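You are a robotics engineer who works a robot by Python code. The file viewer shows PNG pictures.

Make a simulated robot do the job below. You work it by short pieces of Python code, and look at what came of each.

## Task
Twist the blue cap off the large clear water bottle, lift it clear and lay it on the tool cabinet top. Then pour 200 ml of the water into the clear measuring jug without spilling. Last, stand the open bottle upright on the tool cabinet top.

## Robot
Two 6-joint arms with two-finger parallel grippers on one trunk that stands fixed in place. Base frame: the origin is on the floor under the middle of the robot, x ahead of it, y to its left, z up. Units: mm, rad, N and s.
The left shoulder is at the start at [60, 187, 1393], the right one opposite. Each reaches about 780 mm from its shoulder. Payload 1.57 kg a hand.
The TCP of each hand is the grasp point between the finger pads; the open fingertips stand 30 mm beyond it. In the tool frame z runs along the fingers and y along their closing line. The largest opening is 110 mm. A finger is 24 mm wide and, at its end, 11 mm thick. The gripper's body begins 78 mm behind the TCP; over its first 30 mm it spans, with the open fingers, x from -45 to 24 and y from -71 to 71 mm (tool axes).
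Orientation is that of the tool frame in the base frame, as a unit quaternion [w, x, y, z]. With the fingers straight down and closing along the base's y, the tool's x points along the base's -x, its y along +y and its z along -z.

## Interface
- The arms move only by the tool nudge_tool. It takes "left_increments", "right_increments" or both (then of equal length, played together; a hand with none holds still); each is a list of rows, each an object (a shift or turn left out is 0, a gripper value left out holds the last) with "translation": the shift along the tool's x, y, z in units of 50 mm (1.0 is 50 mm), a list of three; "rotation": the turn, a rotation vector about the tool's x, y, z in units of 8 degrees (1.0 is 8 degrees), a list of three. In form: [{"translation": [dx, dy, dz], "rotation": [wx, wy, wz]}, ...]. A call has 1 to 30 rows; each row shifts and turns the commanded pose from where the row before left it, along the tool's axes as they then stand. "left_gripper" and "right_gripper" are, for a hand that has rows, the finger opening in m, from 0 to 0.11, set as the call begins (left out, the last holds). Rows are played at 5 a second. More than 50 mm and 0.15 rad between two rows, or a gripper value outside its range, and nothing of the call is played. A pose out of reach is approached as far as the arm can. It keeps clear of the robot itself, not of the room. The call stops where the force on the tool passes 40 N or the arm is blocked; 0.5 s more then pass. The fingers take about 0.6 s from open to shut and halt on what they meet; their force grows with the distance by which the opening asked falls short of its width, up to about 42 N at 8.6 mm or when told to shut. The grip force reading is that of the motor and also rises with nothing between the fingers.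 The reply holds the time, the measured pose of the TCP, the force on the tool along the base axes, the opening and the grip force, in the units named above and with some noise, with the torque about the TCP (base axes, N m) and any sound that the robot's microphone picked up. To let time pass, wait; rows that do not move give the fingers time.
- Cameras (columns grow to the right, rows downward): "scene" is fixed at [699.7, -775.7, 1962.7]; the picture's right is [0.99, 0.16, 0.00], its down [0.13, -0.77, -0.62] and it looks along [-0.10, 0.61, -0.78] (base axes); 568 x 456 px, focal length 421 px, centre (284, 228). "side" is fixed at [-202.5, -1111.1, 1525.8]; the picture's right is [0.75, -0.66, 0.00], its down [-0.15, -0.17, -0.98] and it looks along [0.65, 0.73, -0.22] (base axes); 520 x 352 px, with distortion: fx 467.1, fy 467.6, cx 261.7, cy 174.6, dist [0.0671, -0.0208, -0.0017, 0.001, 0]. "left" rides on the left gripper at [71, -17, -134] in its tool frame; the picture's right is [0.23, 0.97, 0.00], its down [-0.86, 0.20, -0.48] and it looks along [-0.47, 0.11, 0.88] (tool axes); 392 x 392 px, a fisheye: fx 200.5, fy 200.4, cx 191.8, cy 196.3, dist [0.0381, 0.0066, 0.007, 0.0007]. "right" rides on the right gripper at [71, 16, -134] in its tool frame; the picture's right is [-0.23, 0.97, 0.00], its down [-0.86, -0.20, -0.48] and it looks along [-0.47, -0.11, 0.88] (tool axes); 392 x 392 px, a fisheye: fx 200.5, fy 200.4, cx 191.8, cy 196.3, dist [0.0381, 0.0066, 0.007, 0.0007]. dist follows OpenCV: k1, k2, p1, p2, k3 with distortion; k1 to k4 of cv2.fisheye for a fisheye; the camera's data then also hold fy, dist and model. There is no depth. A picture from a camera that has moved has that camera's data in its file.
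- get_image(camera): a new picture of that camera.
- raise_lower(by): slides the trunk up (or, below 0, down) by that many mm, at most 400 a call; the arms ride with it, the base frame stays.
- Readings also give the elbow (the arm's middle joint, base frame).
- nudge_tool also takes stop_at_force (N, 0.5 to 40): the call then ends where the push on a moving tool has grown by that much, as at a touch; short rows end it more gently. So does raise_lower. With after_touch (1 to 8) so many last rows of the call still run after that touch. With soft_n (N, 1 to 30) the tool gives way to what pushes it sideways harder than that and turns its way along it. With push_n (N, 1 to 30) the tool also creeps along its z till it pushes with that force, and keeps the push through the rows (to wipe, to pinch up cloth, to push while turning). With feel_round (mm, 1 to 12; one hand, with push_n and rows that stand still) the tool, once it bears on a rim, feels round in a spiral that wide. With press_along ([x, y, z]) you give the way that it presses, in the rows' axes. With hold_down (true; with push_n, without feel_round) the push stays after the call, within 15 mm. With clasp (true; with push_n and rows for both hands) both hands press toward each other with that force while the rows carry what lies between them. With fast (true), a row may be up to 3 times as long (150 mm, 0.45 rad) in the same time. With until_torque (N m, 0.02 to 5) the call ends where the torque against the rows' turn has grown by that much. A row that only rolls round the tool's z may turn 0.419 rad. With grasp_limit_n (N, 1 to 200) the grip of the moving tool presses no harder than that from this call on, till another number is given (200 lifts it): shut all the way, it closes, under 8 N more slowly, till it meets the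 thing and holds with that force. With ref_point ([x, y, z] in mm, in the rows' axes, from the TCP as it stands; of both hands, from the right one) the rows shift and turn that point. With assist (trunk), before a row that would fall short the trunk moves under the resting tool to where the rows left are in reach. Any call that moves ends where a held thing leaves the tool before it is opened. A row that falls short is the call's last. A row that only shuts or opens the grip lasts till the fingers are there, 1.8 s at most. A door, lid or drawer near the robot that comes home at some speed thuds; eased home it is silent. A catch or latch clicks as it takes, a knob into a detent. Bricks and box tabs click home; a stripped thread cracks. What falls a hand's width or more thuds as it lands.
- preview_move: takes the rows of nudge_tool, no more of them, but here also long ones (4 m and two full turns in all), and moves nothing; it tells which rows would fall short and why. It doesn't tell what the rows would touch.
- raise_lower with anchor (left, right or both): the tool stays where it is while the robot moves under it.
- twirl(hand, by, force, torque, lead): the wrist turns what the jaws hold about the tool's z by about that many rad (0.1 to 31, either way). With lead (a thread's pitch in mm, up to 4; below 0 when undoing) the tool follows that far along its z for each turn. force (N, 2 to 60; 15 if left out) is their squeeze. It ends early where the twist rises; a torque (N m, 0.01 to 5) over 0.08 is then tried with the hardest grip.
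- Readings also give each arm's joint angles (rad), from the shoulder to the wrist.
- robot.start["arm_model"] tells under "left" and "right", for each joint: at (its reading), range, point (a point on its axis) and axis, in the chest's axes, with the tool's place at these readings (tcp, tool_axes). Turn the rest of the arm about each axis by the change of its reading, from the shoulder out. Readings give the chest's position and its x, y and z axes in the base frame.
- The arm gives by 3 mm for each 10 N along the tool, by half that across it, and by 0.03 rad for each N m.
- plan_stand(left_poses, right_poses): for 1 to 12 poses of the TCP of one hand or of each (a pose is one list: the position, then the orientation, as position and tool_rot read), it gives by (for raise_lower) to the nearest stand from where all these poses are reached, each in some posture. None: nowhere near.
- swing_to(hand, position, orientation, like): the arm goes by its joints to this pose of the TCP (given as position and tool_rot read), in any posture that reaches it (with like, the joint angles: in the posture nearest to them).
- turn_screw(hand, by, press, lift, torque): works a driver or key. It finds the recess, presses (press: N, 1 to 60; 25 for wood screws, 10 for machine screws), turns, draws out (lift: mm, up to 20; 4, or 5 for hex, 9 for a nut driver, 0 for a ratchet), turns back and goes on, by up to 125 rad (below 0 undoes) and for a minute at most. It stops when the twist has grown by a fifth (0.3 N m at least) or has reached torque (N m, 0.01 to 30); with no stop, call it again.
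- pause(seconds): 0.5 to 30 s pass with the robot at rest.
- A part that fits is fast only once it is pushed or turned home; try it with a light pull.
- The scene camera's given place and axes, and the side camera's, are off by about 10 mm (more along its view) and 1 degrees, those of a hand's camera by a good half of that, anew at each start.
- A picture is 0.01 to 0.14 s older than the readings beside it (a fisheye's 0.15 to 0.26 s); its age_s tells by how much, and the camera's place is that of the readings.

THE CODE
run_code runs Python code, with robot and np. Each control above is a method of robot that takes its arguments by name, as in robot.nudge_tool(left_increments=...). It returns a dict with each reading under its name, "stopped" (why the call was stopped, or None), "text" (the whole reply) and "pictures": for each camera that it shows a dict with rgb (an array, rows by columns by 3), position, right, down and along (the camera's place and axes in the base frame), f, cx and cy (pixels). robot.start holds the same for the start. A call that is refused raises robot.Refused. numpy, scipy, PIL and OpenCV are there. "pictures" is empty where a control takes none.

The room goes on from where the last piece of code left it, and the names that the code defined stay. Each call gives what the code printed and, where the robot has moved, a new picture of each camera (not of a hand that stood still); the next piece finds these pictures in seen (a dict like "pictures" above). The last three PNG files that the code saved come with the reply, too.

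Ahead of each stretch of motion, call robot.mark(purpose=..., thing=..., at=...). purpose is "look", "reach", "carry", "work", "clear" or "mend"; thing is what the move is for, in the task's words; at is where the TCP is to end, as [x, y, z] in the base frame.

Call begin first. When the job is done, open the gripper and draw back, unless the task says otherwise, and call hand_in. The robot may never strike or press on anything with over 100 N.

Request:
begin()

```text
The code runs in /workdir/runs/start0.
time: 0.0
left_position: [332.6, 85.6, 1482.4]
left_tool_rot: [0.0, 0.001, 1.0, 0.001]
left_force: [-0.1, -0.4, -0.5]
left_ft_torque: [0.0, 0.0, -0.02]
left_grip_width: 109.9
left_finger_force: 0.0
left_joint angles: [-0.353, 0.03, 0.0, 1.477, 0.0, 1.635, 0.353]
left_elbow: [97.3, 172.4, 1679.6]
right_position: [363.5, -181.9, 1477.4]
right_tool_rot: [0.0, 0.0, 1.0, -0.001]
right_force: [-0.6, 0.4, 0.1]
right_ft_torque: [-0.01, 0.01, 0.03]
right_grip_width: 109.8
right_finger_force: 0.2
right_joint angles: [-0.016, 0.068, 0.0, 1.457, 0.0, 1.616, 0.016]
right_elbow: [113.8, -186.9, 1676.3]
trunk travel left (down, up): [-921.0, 69.0]
chest position: [0.8, 0.7, 1392.7]
chest axes: [[1.0, 0.0004, -0.0005], [-0.0004, 1.0, 0.0002], [0.0005, -0.0002, 1.0]]
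at 0 s; pictures: scene, right, left, side
```

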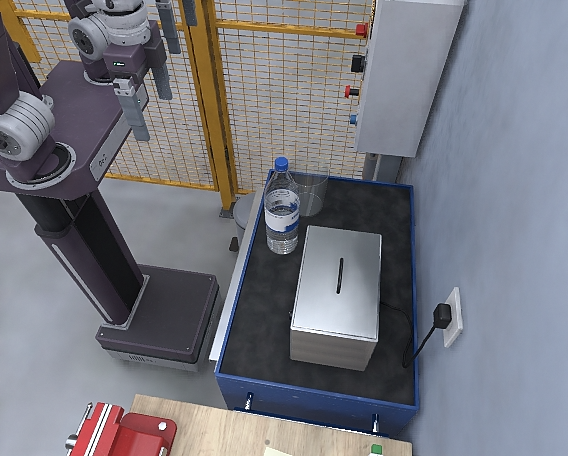

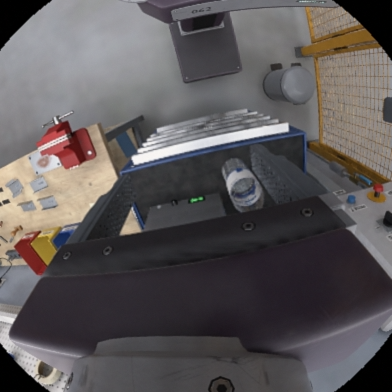

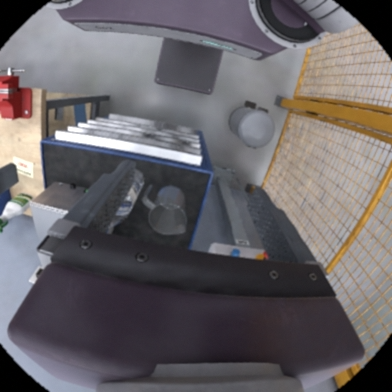

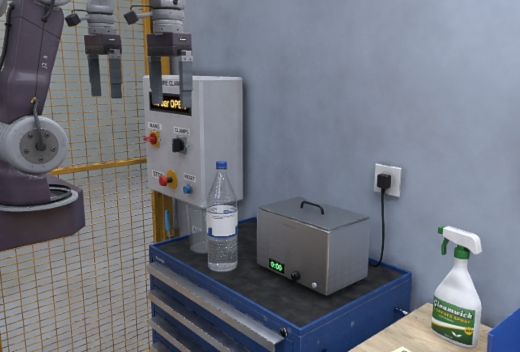

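```python
import numpy as np, cv2, json
from PIL import Image
S=robot.start
print(S.keys())
for k,v in S.items():
    if k not in('pictures','text'): print(k,v)
for n,p in S['pictures'].items():
    print(n,{k:v for k,v in p.items() if k!='rgb'})
def crop(p,box,s,name):
    rgb=p['rgb'] if isinstance(p,dict) else p
    im=Image.fromarray(np.clip(np.asarray(rgb),0,255).astype(np.uint8)).crop(box)
    im=im.resize((im.width*s,im.height*s),Image.BICUBIC); im.save(name)
crop(S['pictures']['scene'],(230,130,370,280),7,'a.png')
crop(S['pictures']['side'],(140,140,290,300),7,'b.png')
crop(S['pictures']['left'],(90,140,230,260),7,'c.png')
```

```text
dict_keys(['stopped', 'text', 'time', 'left_position', 'left_tool_rot', 'left_force', 'left_ft_torque', 'left_grip_width', 'left_finger_force', 'left_joint angles', 'left_elbow', 'right_position', 'right_tool_rot', 'right_force', 'right_ft_torque', 'right_grip_width', 'right_finger_force', 'right_joint angles', 'right_elbow', 'trunk travel left (down, up)', 'chest position', 'chest axes', 'pictures', 'arm_model'])
stopped None
time 0.0
left_position [332.6, 85.6, 1482.4]
left_tool_rot [0.0, 0.001, 1.0, 0.001]
left_force [-0.1, -0.4, -0.5]
left_ft_torque [0.0, 0.0, -0.02]
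left_grip_width 109.9
left_finger_force 0.0
left_joint angles [-0.353, 0.03, 0.0, 1.477, 0.0, 1.635, 0.353]
left_elbow [97.3, 172.4, 1679.6]
right_position [363.5, -181.9, 1477.4]
right_tool_rot [0.0, 0.0, 1.0, -0.001]
right_force [-0.6, 0.4, 0.1]
right_ft_torque [-0.01, 0.01, 0.03]
right_grip_width 109.8
right_finger_force 0.2
right_joint angles [-0.016, 0.068, 0.0, 1.457, 0.0, 1.616, 0.016]
right_elbow [113.8, -186.9, 1676.3]
trunk travel left (down, up) [-921.0, 69.0]
chest position [0.8, 0.7, 1392.7]
chest axes [[1.0, 0.0004, -0.0005], [-0.0004, 1.0, 0.0002], [0.0005, -0.0002, 1.0]]
arm_model {'left': {'at': [-0.35273, 0.02897, 0.0, 1.47742, 0.0, 1.6352, 0.35308], 'range': [[-2.25147, 2.25147], [-0.31416, 2.70526], [0.0, 0.0], [0.03491, 2.56563], [-2.86234, 2.86234], [-0.95993, 2.00713], [-3.00197, 3.00197]], 'point': [[59.3, 187.6, -99.7], [59.3, 187.7, 0.3], [61.5, 186.8, 86.0], [98.2, 173.3, 284.9], [171.5, 146.4, 323.5], [331.5, 87.5, 334.6], [331.5, 87.5, 264.6]], 'axis': [[-0.0005, 0.0002, 1.0], [0.3454, 0.9385, 0.0], [0.0, 0.0, 0.0], [0.3454, 0.9385, 0.0], [-0.9365, 0.3447, -0.065], [0.3454, 0.9385, 0.0], [-0.0006, 0.0002, 1.0]], 'slides': [False, False, False, False, False, False, False], 'tcp': [331.6, 87.4, 91.6], 'tool_axes': [[-1.0, -0.0004, -0.0006], [-0.0004, 1.0, -0.0002], [0.0006, -0.0002, -1.0]]}, 'right': {'at': [-0.01553, 0.06894, 0.0, 1.457, -0.00017, 1.61583, 0.01501], 'range': [[-2.25147, 2.25147], [-0.31416, 2.70526], [0.0, 0.0], [0.03491, 2.56563], [-2.86234, 2.86234], [-0.95993, 2.00713], [-3.00197, 3.00197]], 'point': [[59.3, -187.1, -99.6], [59.3, -187.1, 0.4], [65.1, -187.0, 85.9], [112.1, -186.2, 283.1], [190.9, -185.0, 320.2], [361.6, -182.3, 327.9], [361.6, -182.4, 257.9]], 'axis': [[0.0005, -0.0002, -1.0], [-0.0154, 0.9999, -0.0002], [0.0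, 0.0, 0.0], [-0.0154, 0.9999, -0.0002], [0.9988, 0.0154, 0.0454], [-0.0154, 0.9999, -0.0003], [0.0005, -0.0003, -1.0]], 'slides': [False, False, False, False, False, False, False], 'tcp': [361.7, -182.4, 84.9], 'tool_axes': [[-1.0, -0.0004, -0.0005], [-0.0004, 1.0, -0.0003], [0.0005, -0.0003, -1.0]]}}
scene {'position': array([ 699.7, -775.7, 1962.7]), 'right': array([0.9866, 0.163 , 0.    ]), 'down': array([ 0.1276, -0.7721, -0.6226]), 'along': array([-0.1015,  0.6143, -0.7825]), 'f': 421.3, 'cx': 284.0, 'cy': 228.0, 'age_s': 0.018}
right {'position': array([ 290.7, -166.7, 1609.7]), 'right': array([ 2.264e-01,  9.740e-01, -5.000e-04]), 'down': array([ 0.8557, -0.1986,  0.478 ]), 'along': array([ 0.4655, -0.1086, -0.8784]), 'f': 200.5, 'cx': 191.8, 'cy': 196.3, 'fy': 200.4, 'dist': array([0.0381, 0.0066, 0.007 , 0.0007]), 'model': 'fisheye', 'age_s': 0.194}
left {'position': array([ 261.1,   69.8, 1617.5]), 'right': array([-0.2275,  0.9738,  0.0013]), 'down': array([0.8557, 0.1992, 0.4775]), 'along': array([ 0.4648,  0.1098, -0.8786]), 'f': 200.5, 'cx': 191.8, 'cy': 196.3, 'fy': 200.4, 'dist': array([0.0381, 0.0066, 0.007 , 0.0007]), 'model': 'fisheye', 'age_s': 0.243}
side {'position': array([ -202.5, -1111.1,  1525.8]), 'right': array([ 0.7482, -0.6635,  0.    ]), 'down': array([-0.1465, -0.1652, -0.9753]), 'along': array([ 0.6471,  0.7297, -0.2208]), 'f': 467.1, 'cx': 261.7, 'cy': 174.6, 'fy': 467.6, 'dist': array([ 0.0671, -0.0208, -0.0017,  0.001 ,  0.    ]), 'model': 'radial', 'age_s': 0.017}
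at 0 s; pictures: a.png, b.png, c.png
```

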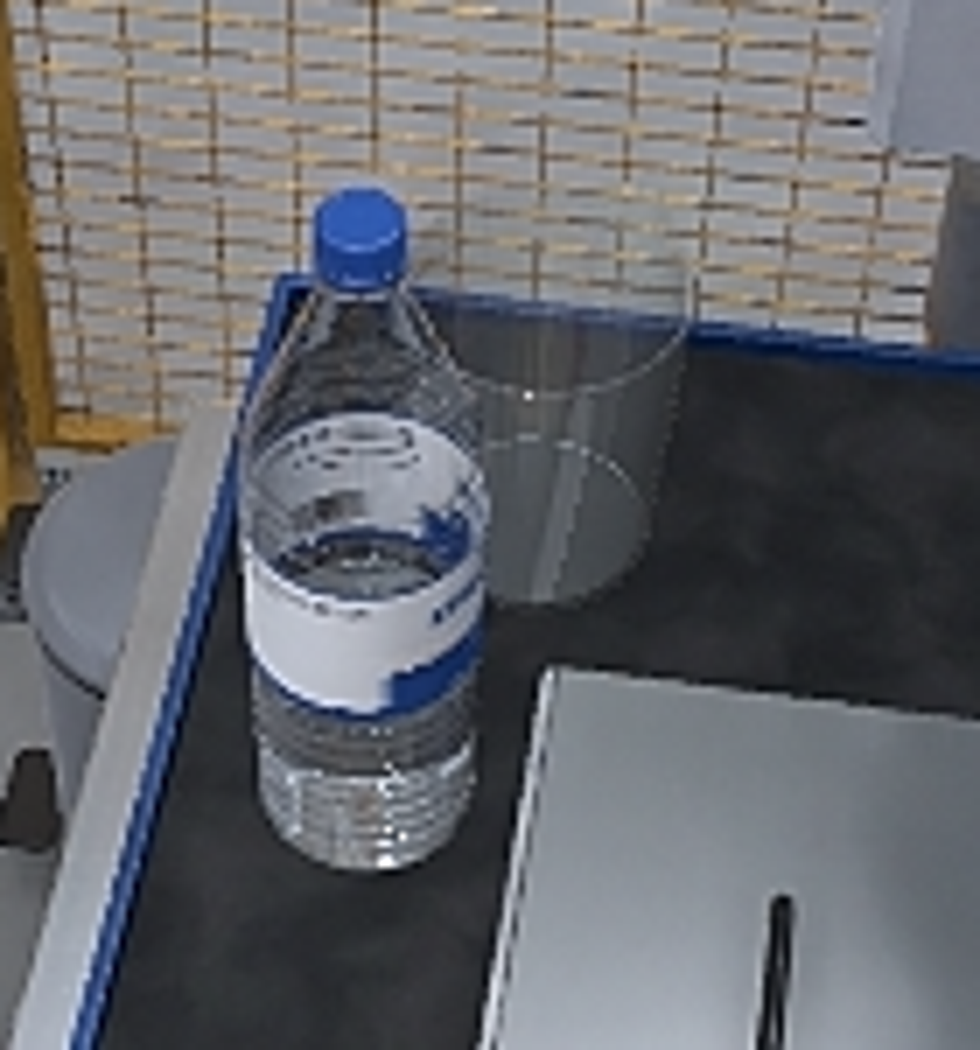

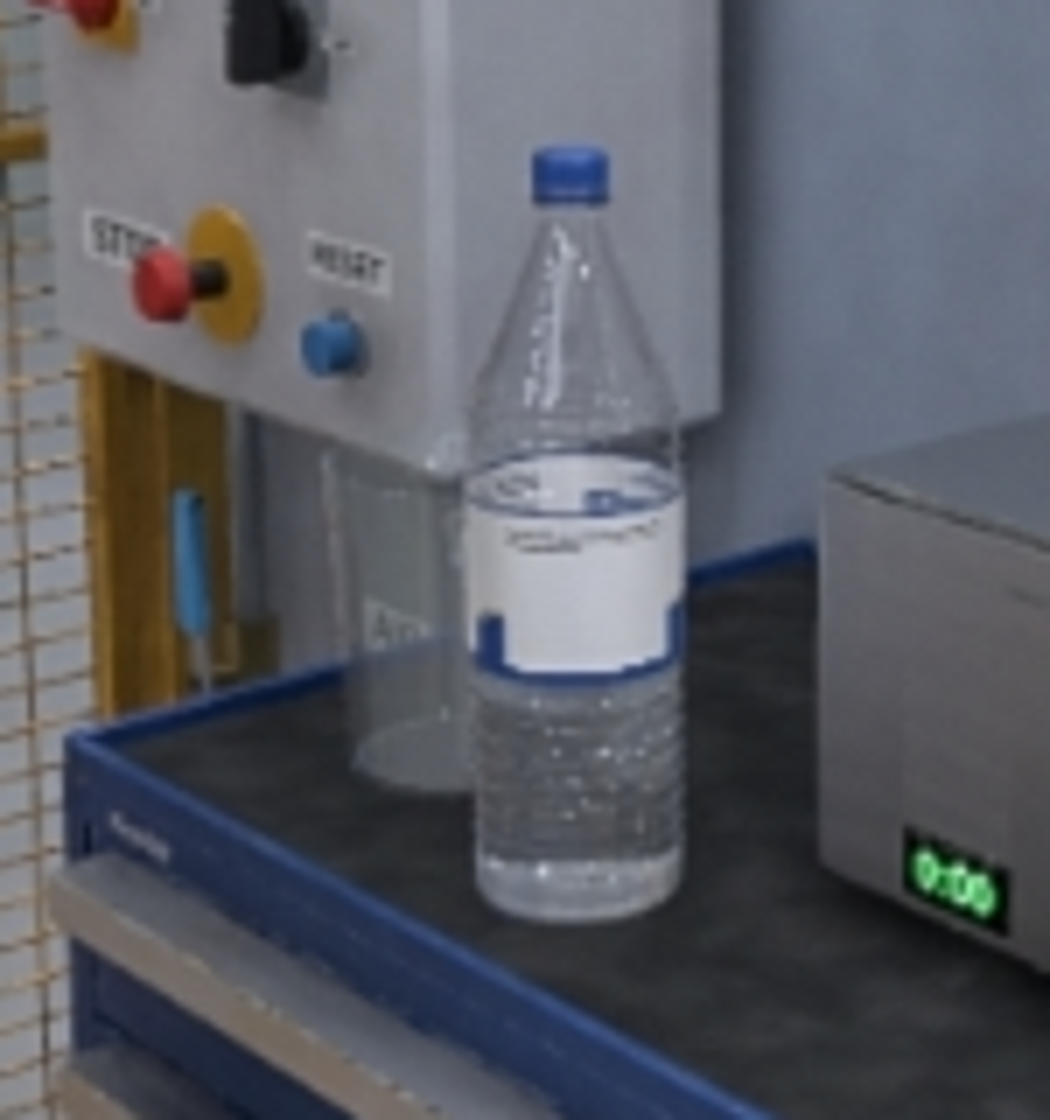

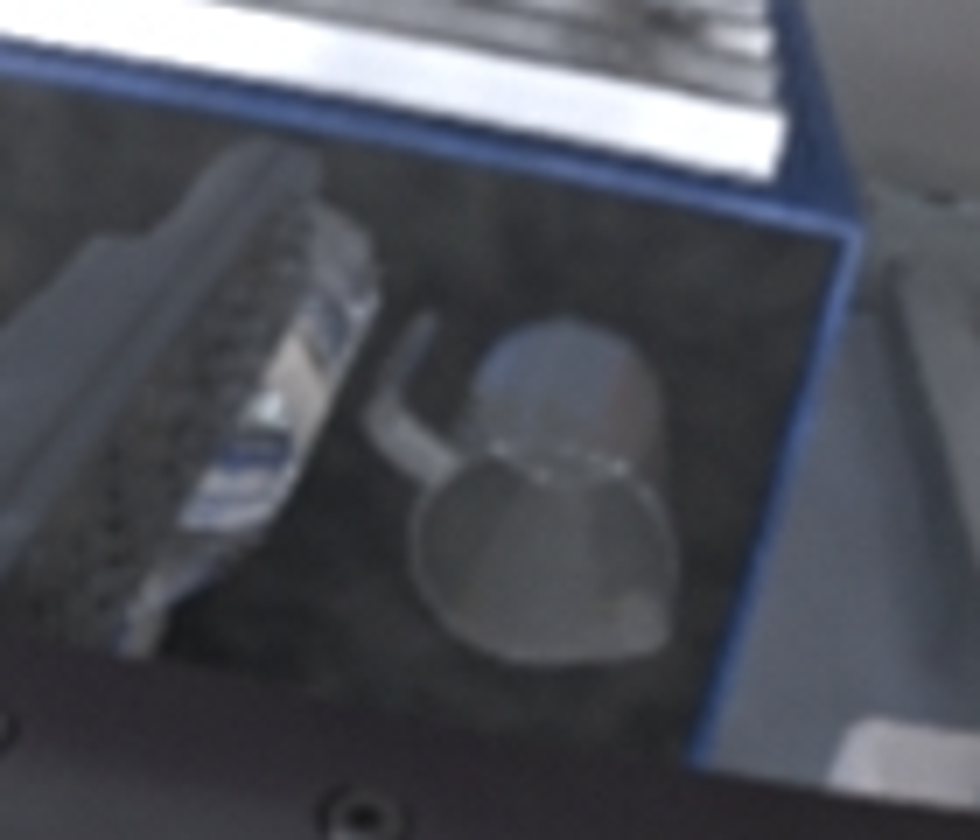

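```python
from scipy.spatial.transform import Rotation as Rot
from scipy.optimize import least_squares
np.set_printoptions(precision=2,suppress=True,linewidth=160)
def KD(p):
    return np.array([[p['f'],0,p['cx']],[0,p.get('fy',p['f']),p['cy']],[0,0,1.]]), np.array(p.get('dist',np.zeros(5)),float)
def Rc(p): return np.array([p['right'],p['down'],p['along']]).T
def ray(p,uv):
    K,D=KD(p); a=np.array(uv,float).reshape(1,1,2)
    n=(cv2.fisheye.undistortPoints(a,K,D) if p.get('model')=='fisheye' else cv2.undistortPoints(a,K,D)).ravel()
    d=Rc(p)@np.array([n[0],n[1],1]); return np.array(p['position'],float), d/np.linalg.norm(d)
def proj(p,X):
    X=np.atleast_2d(np.array(X,float)); c=(X-p['position'])@Rc(p); K,D=KD(p)
    if p.get('model')=='fisheye':
        r=np.hypot(c[:,0],c[:,1])+1e-9; th=np.arctan2(r,c[:,2]); td=th*(1+D[0]*th**2+D[1]*th**4+D[2]*th**6+D[3]*th**8)
        return np.c_[K[0,0]*td*c[:,0]/r+K[0,2],K[1,1]*td*c[:,1]/r+K[1,2]]
    return cv2.projectPoints(c,np.zeros(3),np.zeros(3),K,D)[0].reshape(-1,2)
def tri(*obs):
    A=np.zeros((3,3));b=np.zeros(3); rs=[ray(p,uv) for p,uv in obs]
    for o,d in rs:
        M=np.eye(3)-np.outer(d,d);A+=M;b+=M@o
    X=np.linalg.solve(A,b)
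    return X,[round(float(np.linalg.norm(np.cross(X-o,d))),1) for o,d in rs]
def onz(p,uv,z):
    o,d=ray(p,uv); return o+d*(z-o[2])/d[2]
P=S['pictures']
A=lambda x,y:(230+x/7,130+y/7); B=lambda x,y:(140+x/7,140+y/7); C=lambda x,y:(90+x/7,140+y/7)
print('cap top',tri((P['scene'],A(360,220)),(P['side'],B(570,155))))
print('cab corner',tri((P['scene'],A(283,280)),(P['side'],B(72,738)),(P['left'],C(857,228))))
print('bottle base',tri((P['scene'],A(366,785)),(P['side'],B(580,880))))
print('jug base',tri((P['scene'],A(535,520)),(P['side'],B(455,755)),(P['left'],C(567,405))))
print('box corner',tri((P['scene'],A(546,667)),(P['side'],B(825,470))))
r=robot.get_image(camera='scene'); print(r.keys(), r['text'])
def avg(cam,n=8):
    ims=[]
    for i in range(n):
        p=robot.get_image(camera=cam)['pictures'][cam]; ims.append(p['rgb'].astype(float))
    p=dict(p); p['rgb']=np.mean(ims,0); return p
P0={c:avg(c,6) for c in ['scene','side','left','right']}
crop(P0['scene'],(0,0,568,456),2,'a.png')
crop(P0['side'],(0,0,520,352),3,'b.png')
crop(P0['right'],(110,100,330,240),5,'c.png')
```

```text
cap top (array([ 577.31,  -46.41, 1271.99]), [10.4, 10.4])
cab corner (array([487.93, 209.28, 976.57]), [19.2, 15.2, 12.7])
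bottle base (array([577.11, -45.46, 952.23]), [8.3, 8.3])
jug base (array([622.12,  89.05, 968.13]), [16.8, 16.0, 13.1])
box corner (array([ 655.04, -117.25, 1136.02]), [8.1, 8.1])
dict_keys(['stopped', 'text', 'taken', 'pictures']) taken
at 0 s; pictures: a.png, b.png, c.png
```

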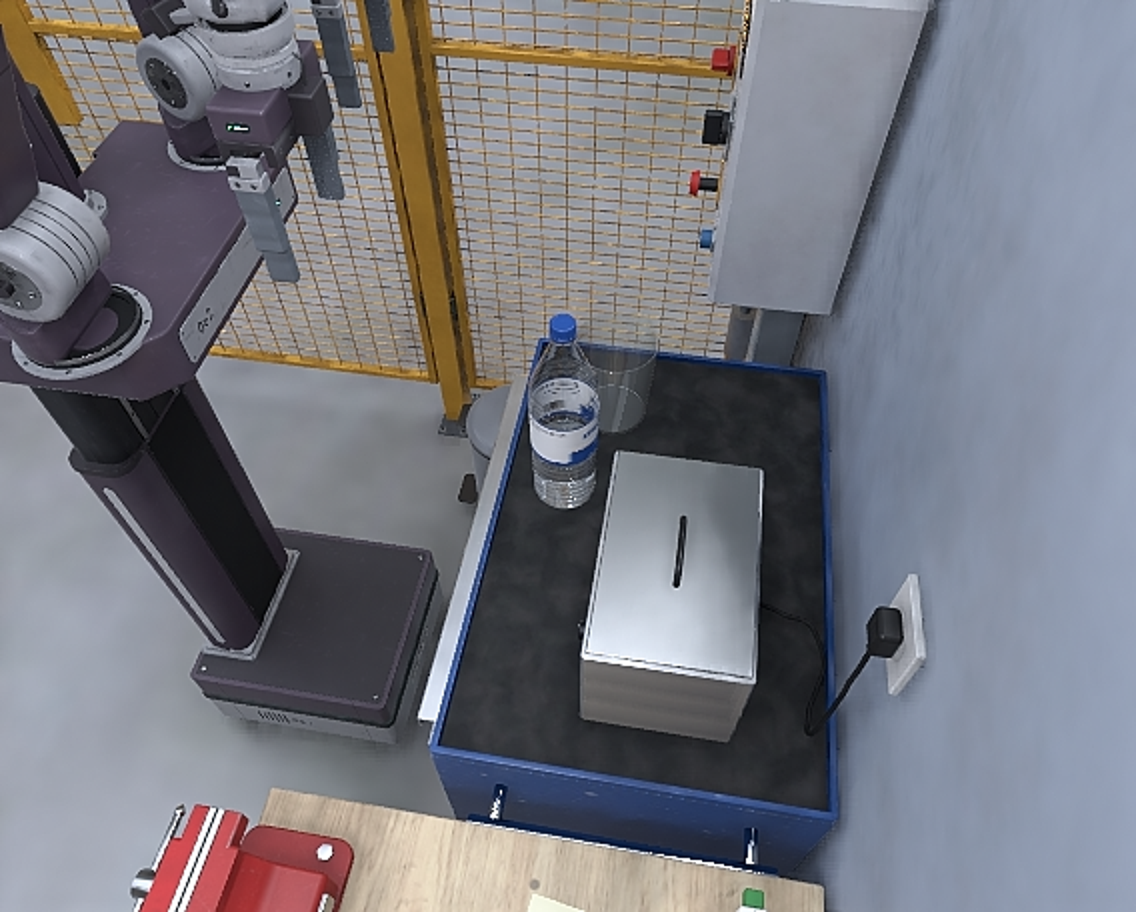

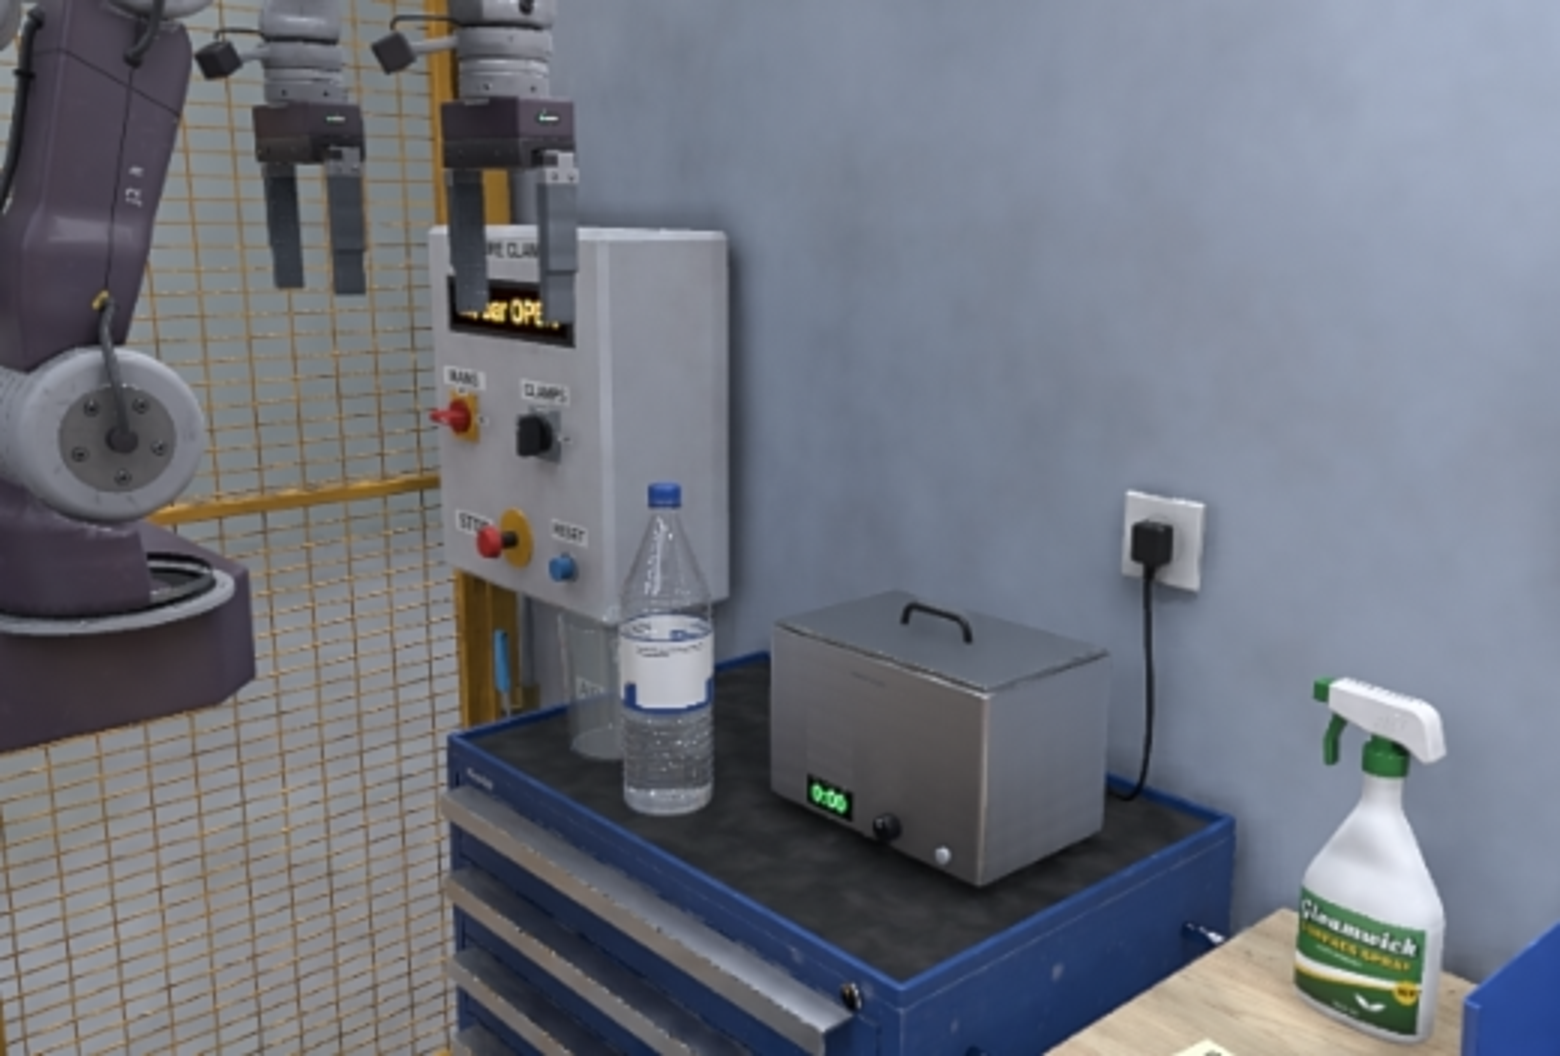

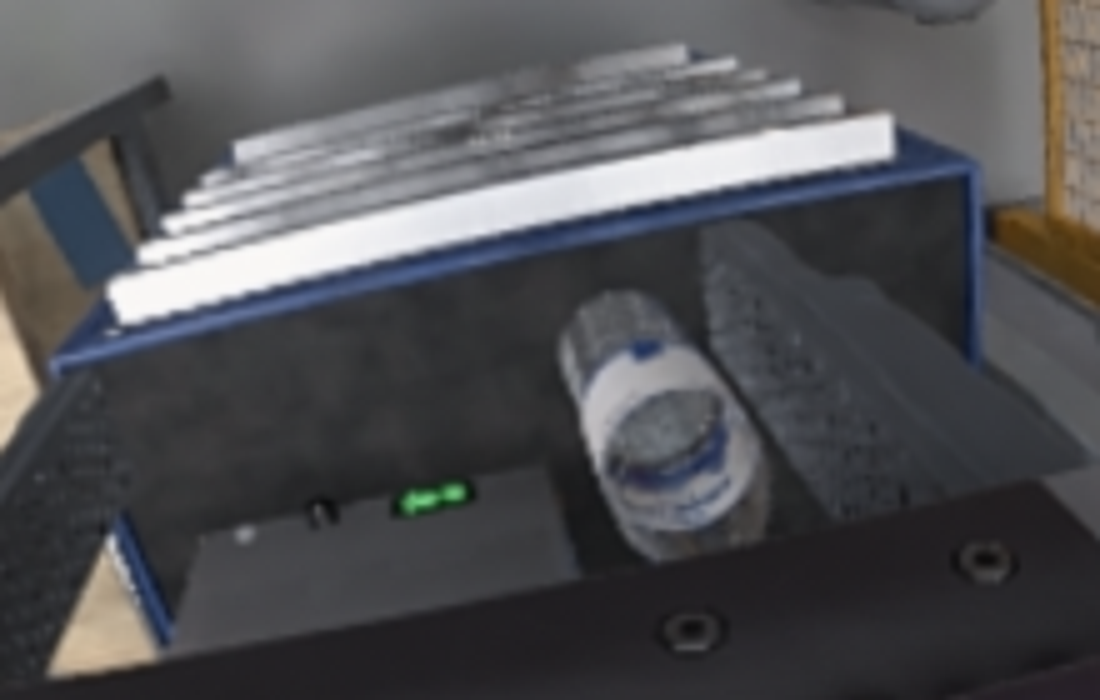

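```python
s2=lambda x,y:(x/2,y/2); s3=lambda x,y:(x/3,y/3); R5=lambda x,y:(110+x/5,100+y/5)
obs={
'FL':{'scene':A(281,277),'side':s3(449,736),'right':R5(978,162),'left':C(860,226)},
'FR':{'scene':s2(431,748),'side':s3(900,990),'right':R5(52,360),'left':(41,140.5)},
'BR':{'scene':s2(837,817),'side':s3(1234,818)},
'bxFL':{'scene':s2(616,450),'side':s3(773,623)},
'bxBL':{'scene':s2(764,468),'side':s3(897,590)},
'bxBR':{'scene':s2(756,681),'side':s3(1110,652)},
'bxFR':{'scene':s2(581,655),'side':s3(985,693)},
'bxFRb':{'scene':s2(581,716),'side':s3(980,885),'right':R5(203,538)},
'bxBRb':{'scene':s2(729,741),'side':s3(1102,830)},
'bxFLb':{'side':s3(772,792),'right':R5(545,465)},
'cap':{'scene':A(360,219),'side':B(570,155)},
'reset':{'scene':s2(701,239),'side':s3(557,568)},
'stop':{'scene':s2(691,183),'side':s3(485,541)},
'cbF':{'scene':s2(713,303),'side':s3(612,623)},
'cbB':{'scene':s2(832,315),'side':s3(729,598)},
'disp':{'side':s3(829,797),'right':R5(434,497)},
'btn':{'side':s3(942,856),'right':R5(246,533)},
}
def Rq(q): return Rot.from_quat([q[1],q[2],q[3],q[0]]).as_matrix()
def qR(R):
    q=Rot.from_matrix(R).as_quat(); return [float(q[3]),float(q[0]),float(q[1]),float(q[2])]
def tp(r,h,v): return np.array(r[h+'_position'])+Rq(r[h+'_tool_rot'])@np.array(v,float)
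known=[(tp(S,'right',[0,-60.5,30]),{'scene':s2(286,279),'side':s3(561,322)}),
(tp(S,'right',[0,60.5,30]),{'scene':s2(332,196),'side':s3(472,311)}),
(tp(S,'left',[0,-60.5,30]),{'scene':s2(350,105),'side':s3(350,294)}),
(tp(S,'left',[0,60.5,30]),{'scene':s2(384,50),'side':s3(289,288)})]
cams=['scene','side','left','right']
def adj(p,d):
    q=dict(p); R=Rot.from_rotvec(d[3:]).as_matrix()@Rc(p)
    q['position']=np.array(p['position'])+d[:3]; q['right'],q['down'],q['along']=R.T; return q
def BA():
    names=list(obs)
    X0=np.array([tri(*[(P[c],uv) for c,uv in obs[n].items()])[0] for n in names])
    def res(x):
        D=x[:24].reshape(4,6); X=x[24:].reshape(-1,3); Q={c:adj(P[c],D[i]) for i,c in enumerate(cams)}; r=[]
        for i,c in enumerate(cams):
            k=1 if i<2 else .55
            r+=list(D[i,:3]/(8*k))+list(D[i,3:]/(0.012*k))
        for j,n in enumerate(names):
            for c,uv in obs[n].items(): r+=list((proj(Q[c],X[j])[0]-uv)/0.7)
        for Xk,o in known:
            for c,uv in o.items(): r+=list((proj(Q[c],Xk)[0]-uv)/1.0)
        Z={n:X[j] for j,n in enumerate(names)}
        for a,b in [('FL','FR'),('FR','BR'),('bxFL','bxBL'),('bxFL','bxFR'),('bxFR','bxBR'),('cbF','cbB')]: r.append((Z[a][2]-Z[b][2])/1.)
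        return np.array(r)
    s=least_squares(res,np.r_[np.zeros(24),X0.ravel()],x_scale='jac')
    D=s.x[:24].reshape(4,6)
    print(s.cost, np.abs(s.fun).max()); print(D*[1,1,1,57.3,57.3,57.3])
    for n,X in zip(names,s.x[24:].reshape(-1,3)): print(n,X)
    return {c:D[i] for i,c in enumerate(cams)}
DD=BA()
Q={c:adj(P0[c],DD[c]) for c in cams}
print('bottle base',tri((Q['scene'],A(366,785)),(Q['side'],B(580,880))))
print('jug base',tri((Q['scene'],A(535,520)),(Q['side'],B(455,755)),(Q['left'],C(567,405))))
print('jug rim',tri((Q['scene'],A(555,295)),(Q['left'],C(545,555))))
crop(P0['scene'],(270,140,350,230),12,'a.png')
crop(P0['side'],(175,190,255,280),12,'b.png')
```

```text
14.087876766128309 2.566974328290773
[[  3.43   6.82 -20.54  -1.07  -0.27   0.22]
 [ -0.01  -2.92   5.18  -0.34  -0.36  -0.48]
 [ -1.65  -1.1    0.83  -0.12   0.11  -0.2 ]
 [  8.1   -0.46   0.55  -0.01  -0.67  -0.17]]
FL [494.21 198.31 964.44]
FR [ 494.7  -475.61  964.5 ]
BR [ 955.26 -474.89  964.49]
bxFL [ 657.99 -146.13 1140.18]
bxBL [ 834.4  -143.06 1140.26]
bxBR [ 833.37 -410.21 1139.85]
bxFR [ 657.42 -411.99 1140.1 ]
bxFRb [ 659.69 -412.34  969.39]
bxBRb [ 833.49 -411.69  966.49]
bxFLb [ 658.34 -147.95  966.35]
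cap [ 581.48  -77.4  1273.07]
reset [ 731.56  344.09 1084.26]
stop [ 703.62  468.99 1099.9 ]
cbF [ 763.51  269.96 1021.47]
cbB [ 951.29  271.29 1021.44]
disp [ 654.41 -231.54  989.55]
btn [ 654.36 -373.99  983.27]
bottle base (array([582.87, -78.51, 959.42]), [0.1, 0.1])
jug base (array([630.26,  75.13, 958.02]), [1.5, 2.7, 1.9])
jug rim (array([ 633.33,   76.34, 1095.84]), [0.4, 0.4])
at 0 s; pictures: a.png, b.png
```

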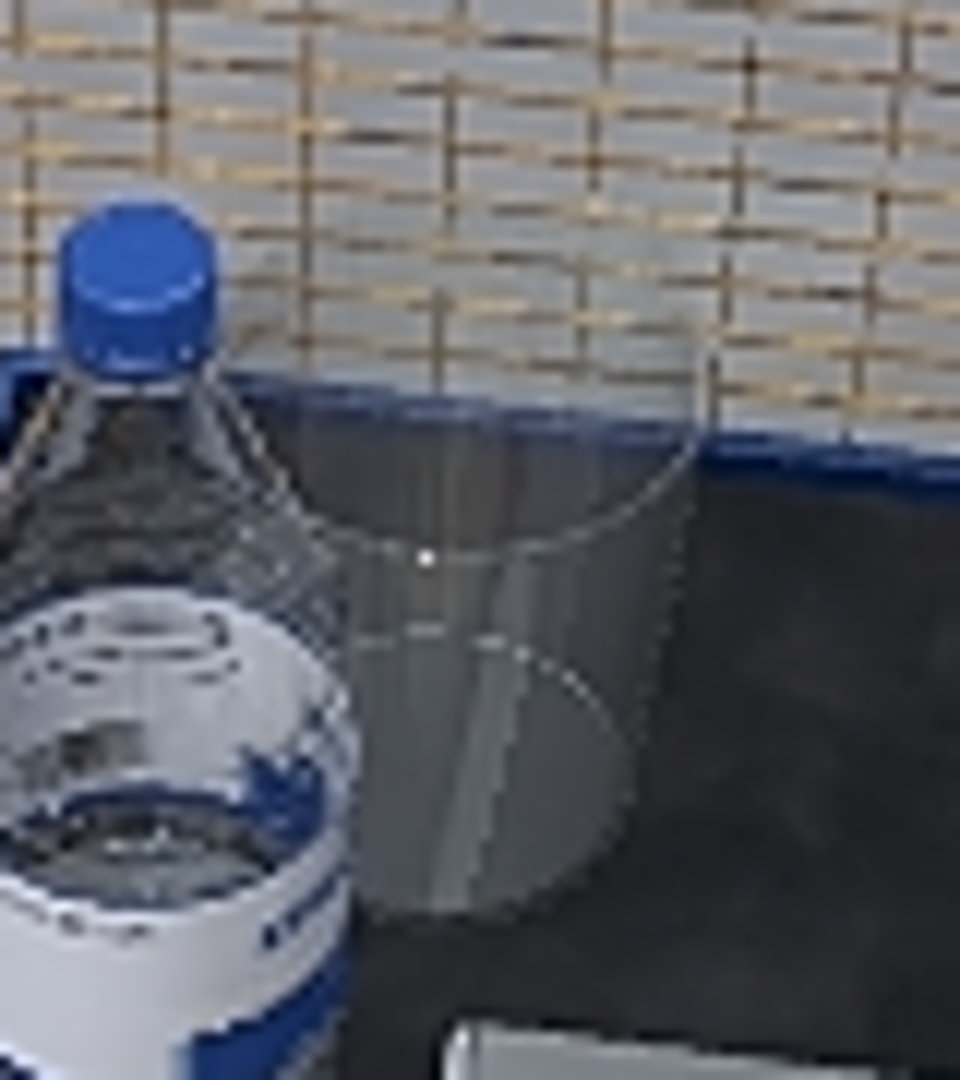

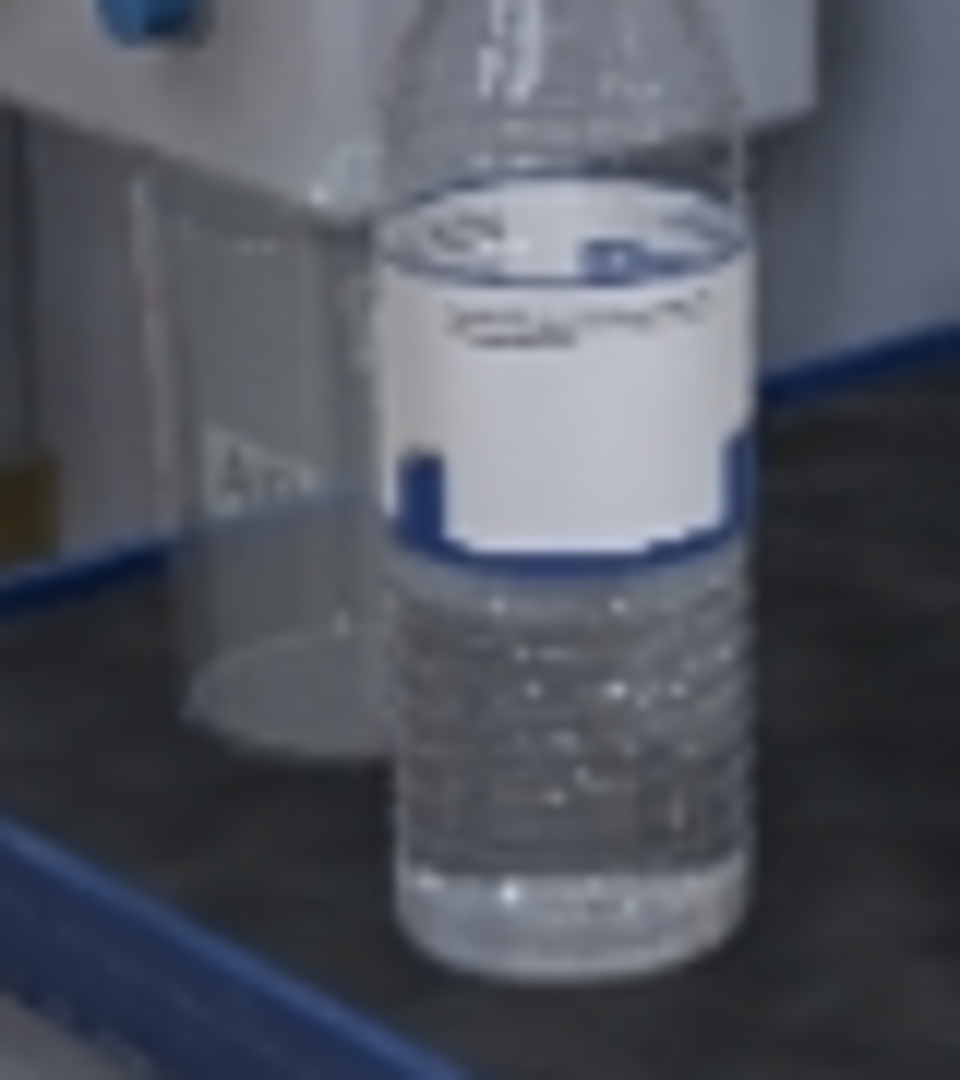

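```python
for z in (1096,1085,1070):
    print(z,'attach',onz(Q['left'],C(445,470),z),'corner',onz(Q['left'],C(372,412),z),'spout',onz(Q['left'],C(665,650),z))
for z in (975,990,1010): print('tip',onz(Q['left'],C(428,315),z))
for uv in [(410,540),(678,570),(560,450),(530,662),(450,625),(640,480)]:
    X=onz(Q['left'],C(*uv),1096); print(X,np.hypot(X[0]-632,X[1]-76))
def circ(c,r,n=(0,0,1),N=60):
    n=np.array(n,float);n/=np.linalg.norm(n);a=np.cross(n,[1,0.1,0]);a/=np.linalg.norm(a);b=np.cross(n,a)
    t=np.linspace(0,2*np.pi,N);return np.array(c)+r*(np.outer(np.cos(t),a)+np.outer(np.sin(t),b))
def over(p,box,s,curves,name,gain=1,off=0):
    im=Image.fromarray(np.clip((p['rgb'].astype(float)-off)*gain,0,255).astype(np.uint8)).crop(box)
    im=np.array(im.resize((im.width*s,im.height*s),Image.BICUBIC))
    for c in curves:
        for u in (proj(p,c)-box[:2])*s:
            if np.all(np.abs(u)<5000): cv2.circle(im,(int(u[0]),int(u[1])),1,(255,40,0),-1)
    Image.fromarray(im).save(name)
cv=[circ((582,-78,z),r) for z,r in [(957,42),(1070,44),(1145,44),(1170,44),(1254,15.5),(1273,15.5)]]+[circ((631,76,957),48),circ((631,76,1096),56)]
over(Q['scene'],(250,140,350,265),8,cv,'a.png')
over(Q['side'],(175,150,255,280),8,cv,'b.png')
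over(Q['left'],(110,160,210,245),10,cv,'c.png',2.2,30)
```

```text
1096 attach [ 598.16   25.29 1096.  ] corner [ 576.31  -10.17 1096.  ] spout [ 674.28  140.71 1096.  ]
1085 attach [ 605.3    24.38 1085.  ] corner [ 582.99  -11.83 1085.  ] spout [ 683.02  142.23 1085.  ]
1070 attach [ 615.02   23.13 1070.  ] corner [ 592.09  -14.09 1070.  ] spout [ 694.93  144.3  1070.  ]
tip [586.12  -5.97 975.  ]
tip [578.5   -4.23 990.  ]
tip [ 568.34   -1.9  1010.  ]
[ 639.37   14.15 1096.  ] 62.29093220929373
[ 627.06  136.85 1096.  ] 61.04832004269994
[ 576.34   73.41 1096.  ] 55.71514516430763
[ 696.83   79.11 1096.  ] 64.90456754881124
[ 683.78   38.38 1096.  ] 64.00113977512048
[ 583.47  110.37 1096.  ] 59.468620704753434
at 0 s; pictures: a.png, b.png, c.png
```

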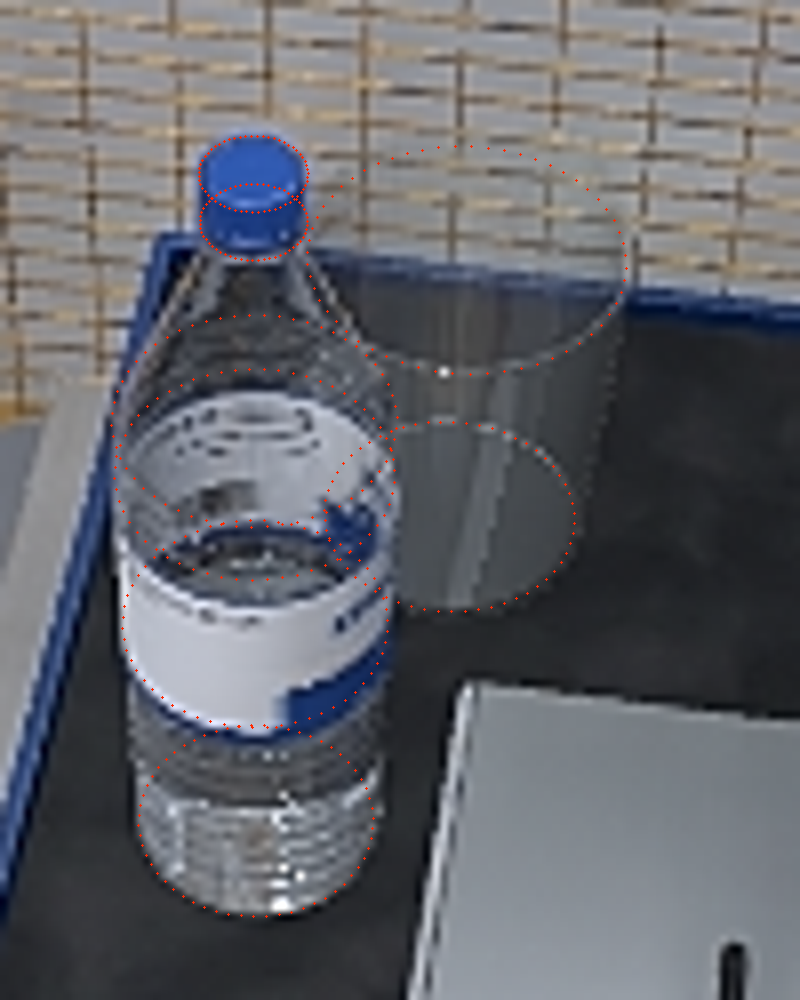

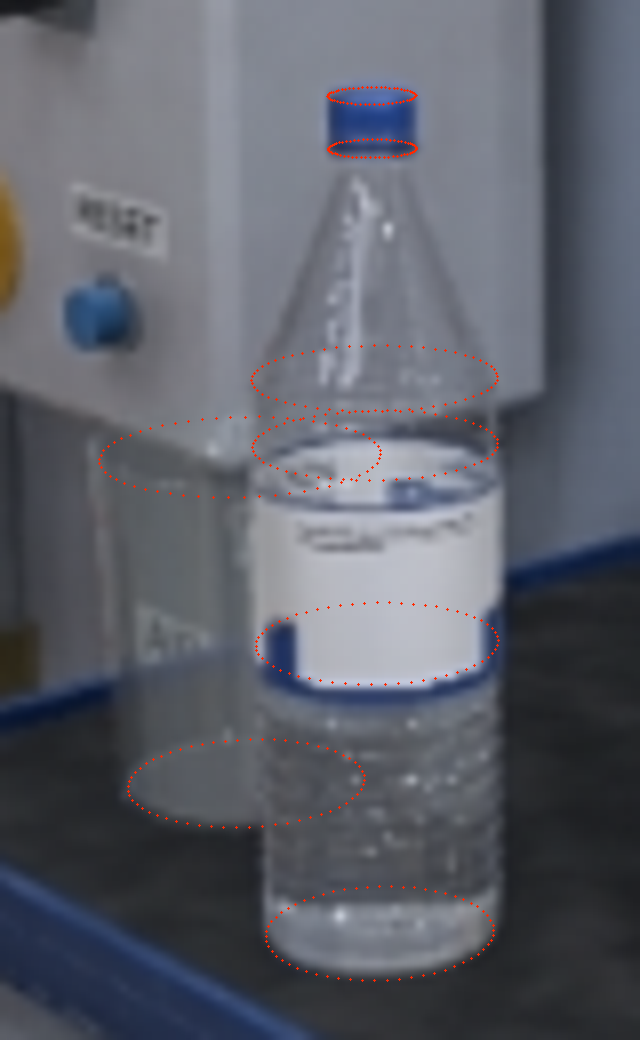

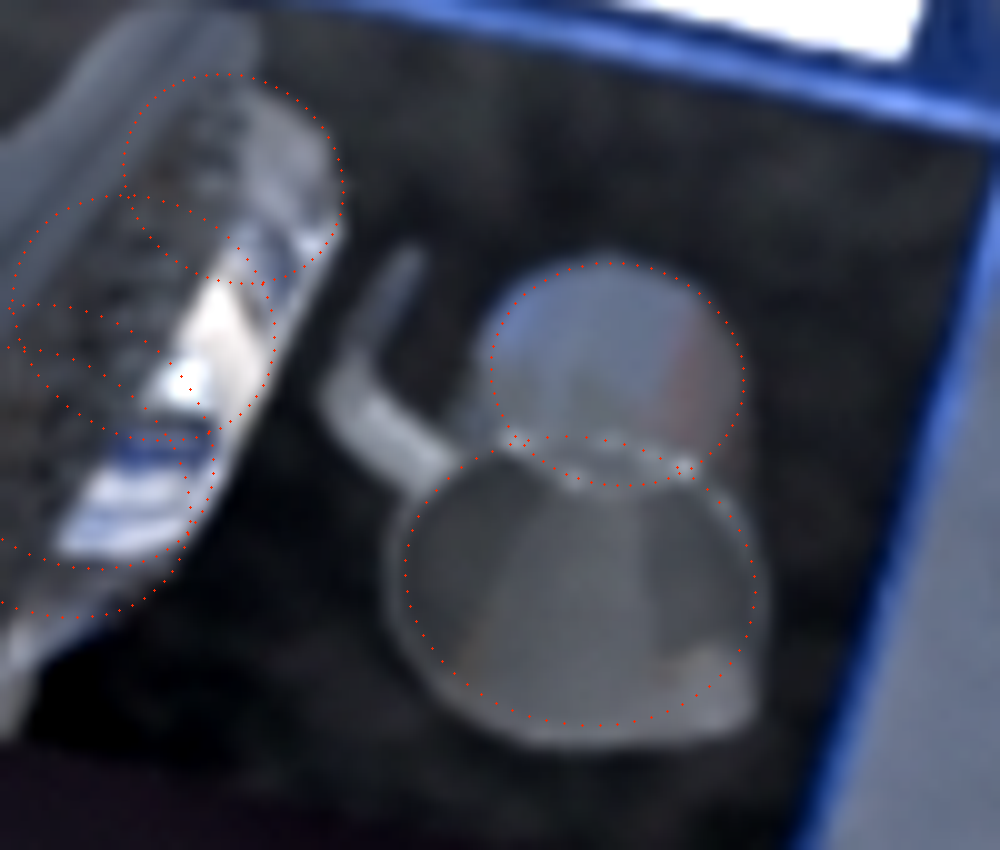

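```python
AM=S['arm_model']
def fk(h,q,zc=1392.7,pts=False):
    m=AM[h]; R=np.eye(3); t=np.zeros(3); Ps=[]
    for i in range(7):
        a=np.array(m['axis'][i]); p=np.array(m['point'][i]); Ps.append(R@p+t+[0.8,0.7,zc])
        Ri=Rot.from_rotvec(a*(q[i]-m['at'][i])).as_matrix()
        t=R@(p-Ri@p)+t; R=R@Ri
    out=(R@np.array(m['tcp'])+t+[0.8,0.7,zc], R@np.array(m['tool_axes']).T)
    return out+(np.array(Ps),) if pts else out
def ik(h,p,R,q0,zc=1392.7):
    idx=[0,1,3,4,5,6]
    def f(x):
        q=np.zeros(7);q[idx]=x;pp,RR=fk(h,q,zc)
        return np.r_[pp-p,200*Rot.from_matrix(RR@R.T).as_rotvec()]
    s=least_squares(f,np.array(q0)[idx]);q=np.zeros(7);q[idx]=s.x
    rg=np.array(AM[h]['range']);mg=np.minimum(q-rg[:,0],rg[:,1]-q)[idx].min()
    return q,round(float(np.linalg.norm(s.fun)),1),round(float(mg),2)
rad=np.radians
Rz=lambda d:Rot.from_euler('z',d,degrees=True).as_matrix()
Ry=lambda d:Rot.from_euler('y',d,degrees=True).as_matrix()
Rx=lambda d:Rot.from_euler('x',d,degrees=True).as_matrix()
DOWN=np.diag([-1.,1,-1])
PIT=30
def Rside(yaw,tilt=0,pit=PIT): return Rz(yaw)@Rx(-tilt)@Ry(-(90-pit))@DOWN
G=np.array([582,-78,1100.])
for nm,g,yaw,tilt in [('grasp',G,-45,0),('hold',[535,-100,1118],-45,0),('mid',[500,-10,1125],-60,45),('pour',[463,-2,1120],-65,80),('pour',[463,-2,1140],-65,92)]:
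    R=Rside(yaw,tilt);p=np.array(g)-12*R[:,2]
    for q0 in ([-.3,1.3,0,1.3,2.5,1,-2.5],[-.3,1.3,0,1.3,-2.5,1,2.5],[-.3,1.3,0,1.3,0.5,-.8,0]):
        print(nm,*ik('left',p,R,q0))
print(ik('right',np.array([535,-100,1305.]),DOWN,S['right_joint angles']))
print(ik('right',np.array([550,-280,984.]),DOWN,S['right_joint angles']))
for s in (1,1,3,3):
    r=robot.pause(seconds=s); print(r['time'],r['left_force'],r['left_ft_torque'],r['right_force'])
print(r['text'])
```

```text
grasp [-0.29  1.22  0.    1.64  2.54  0.81 -2.96] 0.0 0.04
grasp [-0.29  1.22  0.    1.64 -3.75  0.81  3.33] 0.0 -0.88
grasp [-0.29  1.22  0.    1.64 -0.6  -0.8   0.18] 0.0 0.16
hold [-0.39  1.12  0.    1.86  2.7   0.9  -3.06] 0.0 -0.06
hold [-0.39  1.12  0.    1.86 -3.58  0.9   3.22] 0.0 -0.72
hold [-0.39  1.12  0.    1.86 -0.44 -0.9   0.08] 0.0 0.06
mid [ 0.09  1.31  0.    1.45  1.47  1.22 -1.88] 0.0 0.79
mid [ 0.09  1.31  0.    1.45 -4.81  1.22  4.41] 0.0 -1.95
mid [ 0.09  1.31  0.    1.45 -1.67 -1.22  1.27] 0.0 -0.26
pour [ 0.15  1.6   0.    1.07  1.33  1.6  -1.27] 0.0 0.41
pour [ 0.15  1.6   0.    1.07 -1.81 -1.59  1.88] 0.0 -0.63
pour [ 0.15  1.6   0.    1.07 -1.81 -1.59  1.88] 0.0 -0.63
pour [ 0.15  1.63  0.    1.02  1.37  1.7  -1.07] 0.0 0.31
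pour [ 0.15  1.63  0.    1.02 -1.77 -1.69  2.08] 0.0 -0.74
pour [ 0.15  1.63  0.    1.02 -1.77 -1.69  2.08] 0.0 -0.74
(array([-0.18,  0.81,  0.  ,  0.96,  0.  ,  1.37,  0.18]), 0.0, 0.64)
(array([ 0.19,  1.55,  0.  ,  0.73,  0.  ,  0.86, -0.19]), 0.0, 0.69)
1.0 [0.2, 0.5, -0.7] [0.01, 0.01, 0.01] [-0.9, 0.6, 0.2]
2.0 [0.4, -0.9, 0.1] [-0.01, -0.03, 0.0] [0.2, -0.8, -0.7]
5.0 [-0.8, 0.5, -1.2] [-0.02, -0.03, 0.03] [-0.1, 0.4, -0.5]
8.0 [0.7, 0.5, -0.9] [-0.03, 0.01, 0.02] [0.0, 0.0, 0.7]
time: 8.0
left_position: [333.1, 85.6, 1482.4]
left_tool_rot: [-0.001, 0.001, 1.0, 0.001]
left_force: [0.7, 0.5, -0.9]
left_mean force: [-0.11, 0.01, 0.16]
left_ft_torque: [-0.03, 0.01, 0.02]
left_grip_width: 109.9
left_finger_force: 0.1
left_joint angles: [-0.353, 0.031, 0.0, 1.475, 0.0, 1.635, 0.353]
left_elbow: [101.1, 173.0, 1676.4]
right_position: [363.3, -182.3, 1477.8]
right_tool_rot: [0.0, -0.001, 1.0, -0.001]
right_force: [0.0, 0.0, 0.7]
right_mean force: [0.09, -0.04, -0.05]
right_ft_torque: [-0.02, 0.03, -0.02]
right_grip_width: 109.8
right_finger_force: 0.1
right_joint angles: [-0.014, 0.07, 0.0, 1.456, 0.0, 1.618, 0.014]
right_elbow: [113.8, -186.9, 1676.3]
trunk travel left (down, up): [-921.0, 69.0]
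chest position: [0.8, 0.7, 1392.7]
chest axes: [[1.0, 0.0, -0.0005], [0.0, 1.0, 0.0002], [0.0005, -0.0002, 1.0]]
at 8 s; pictures: scene, side
```

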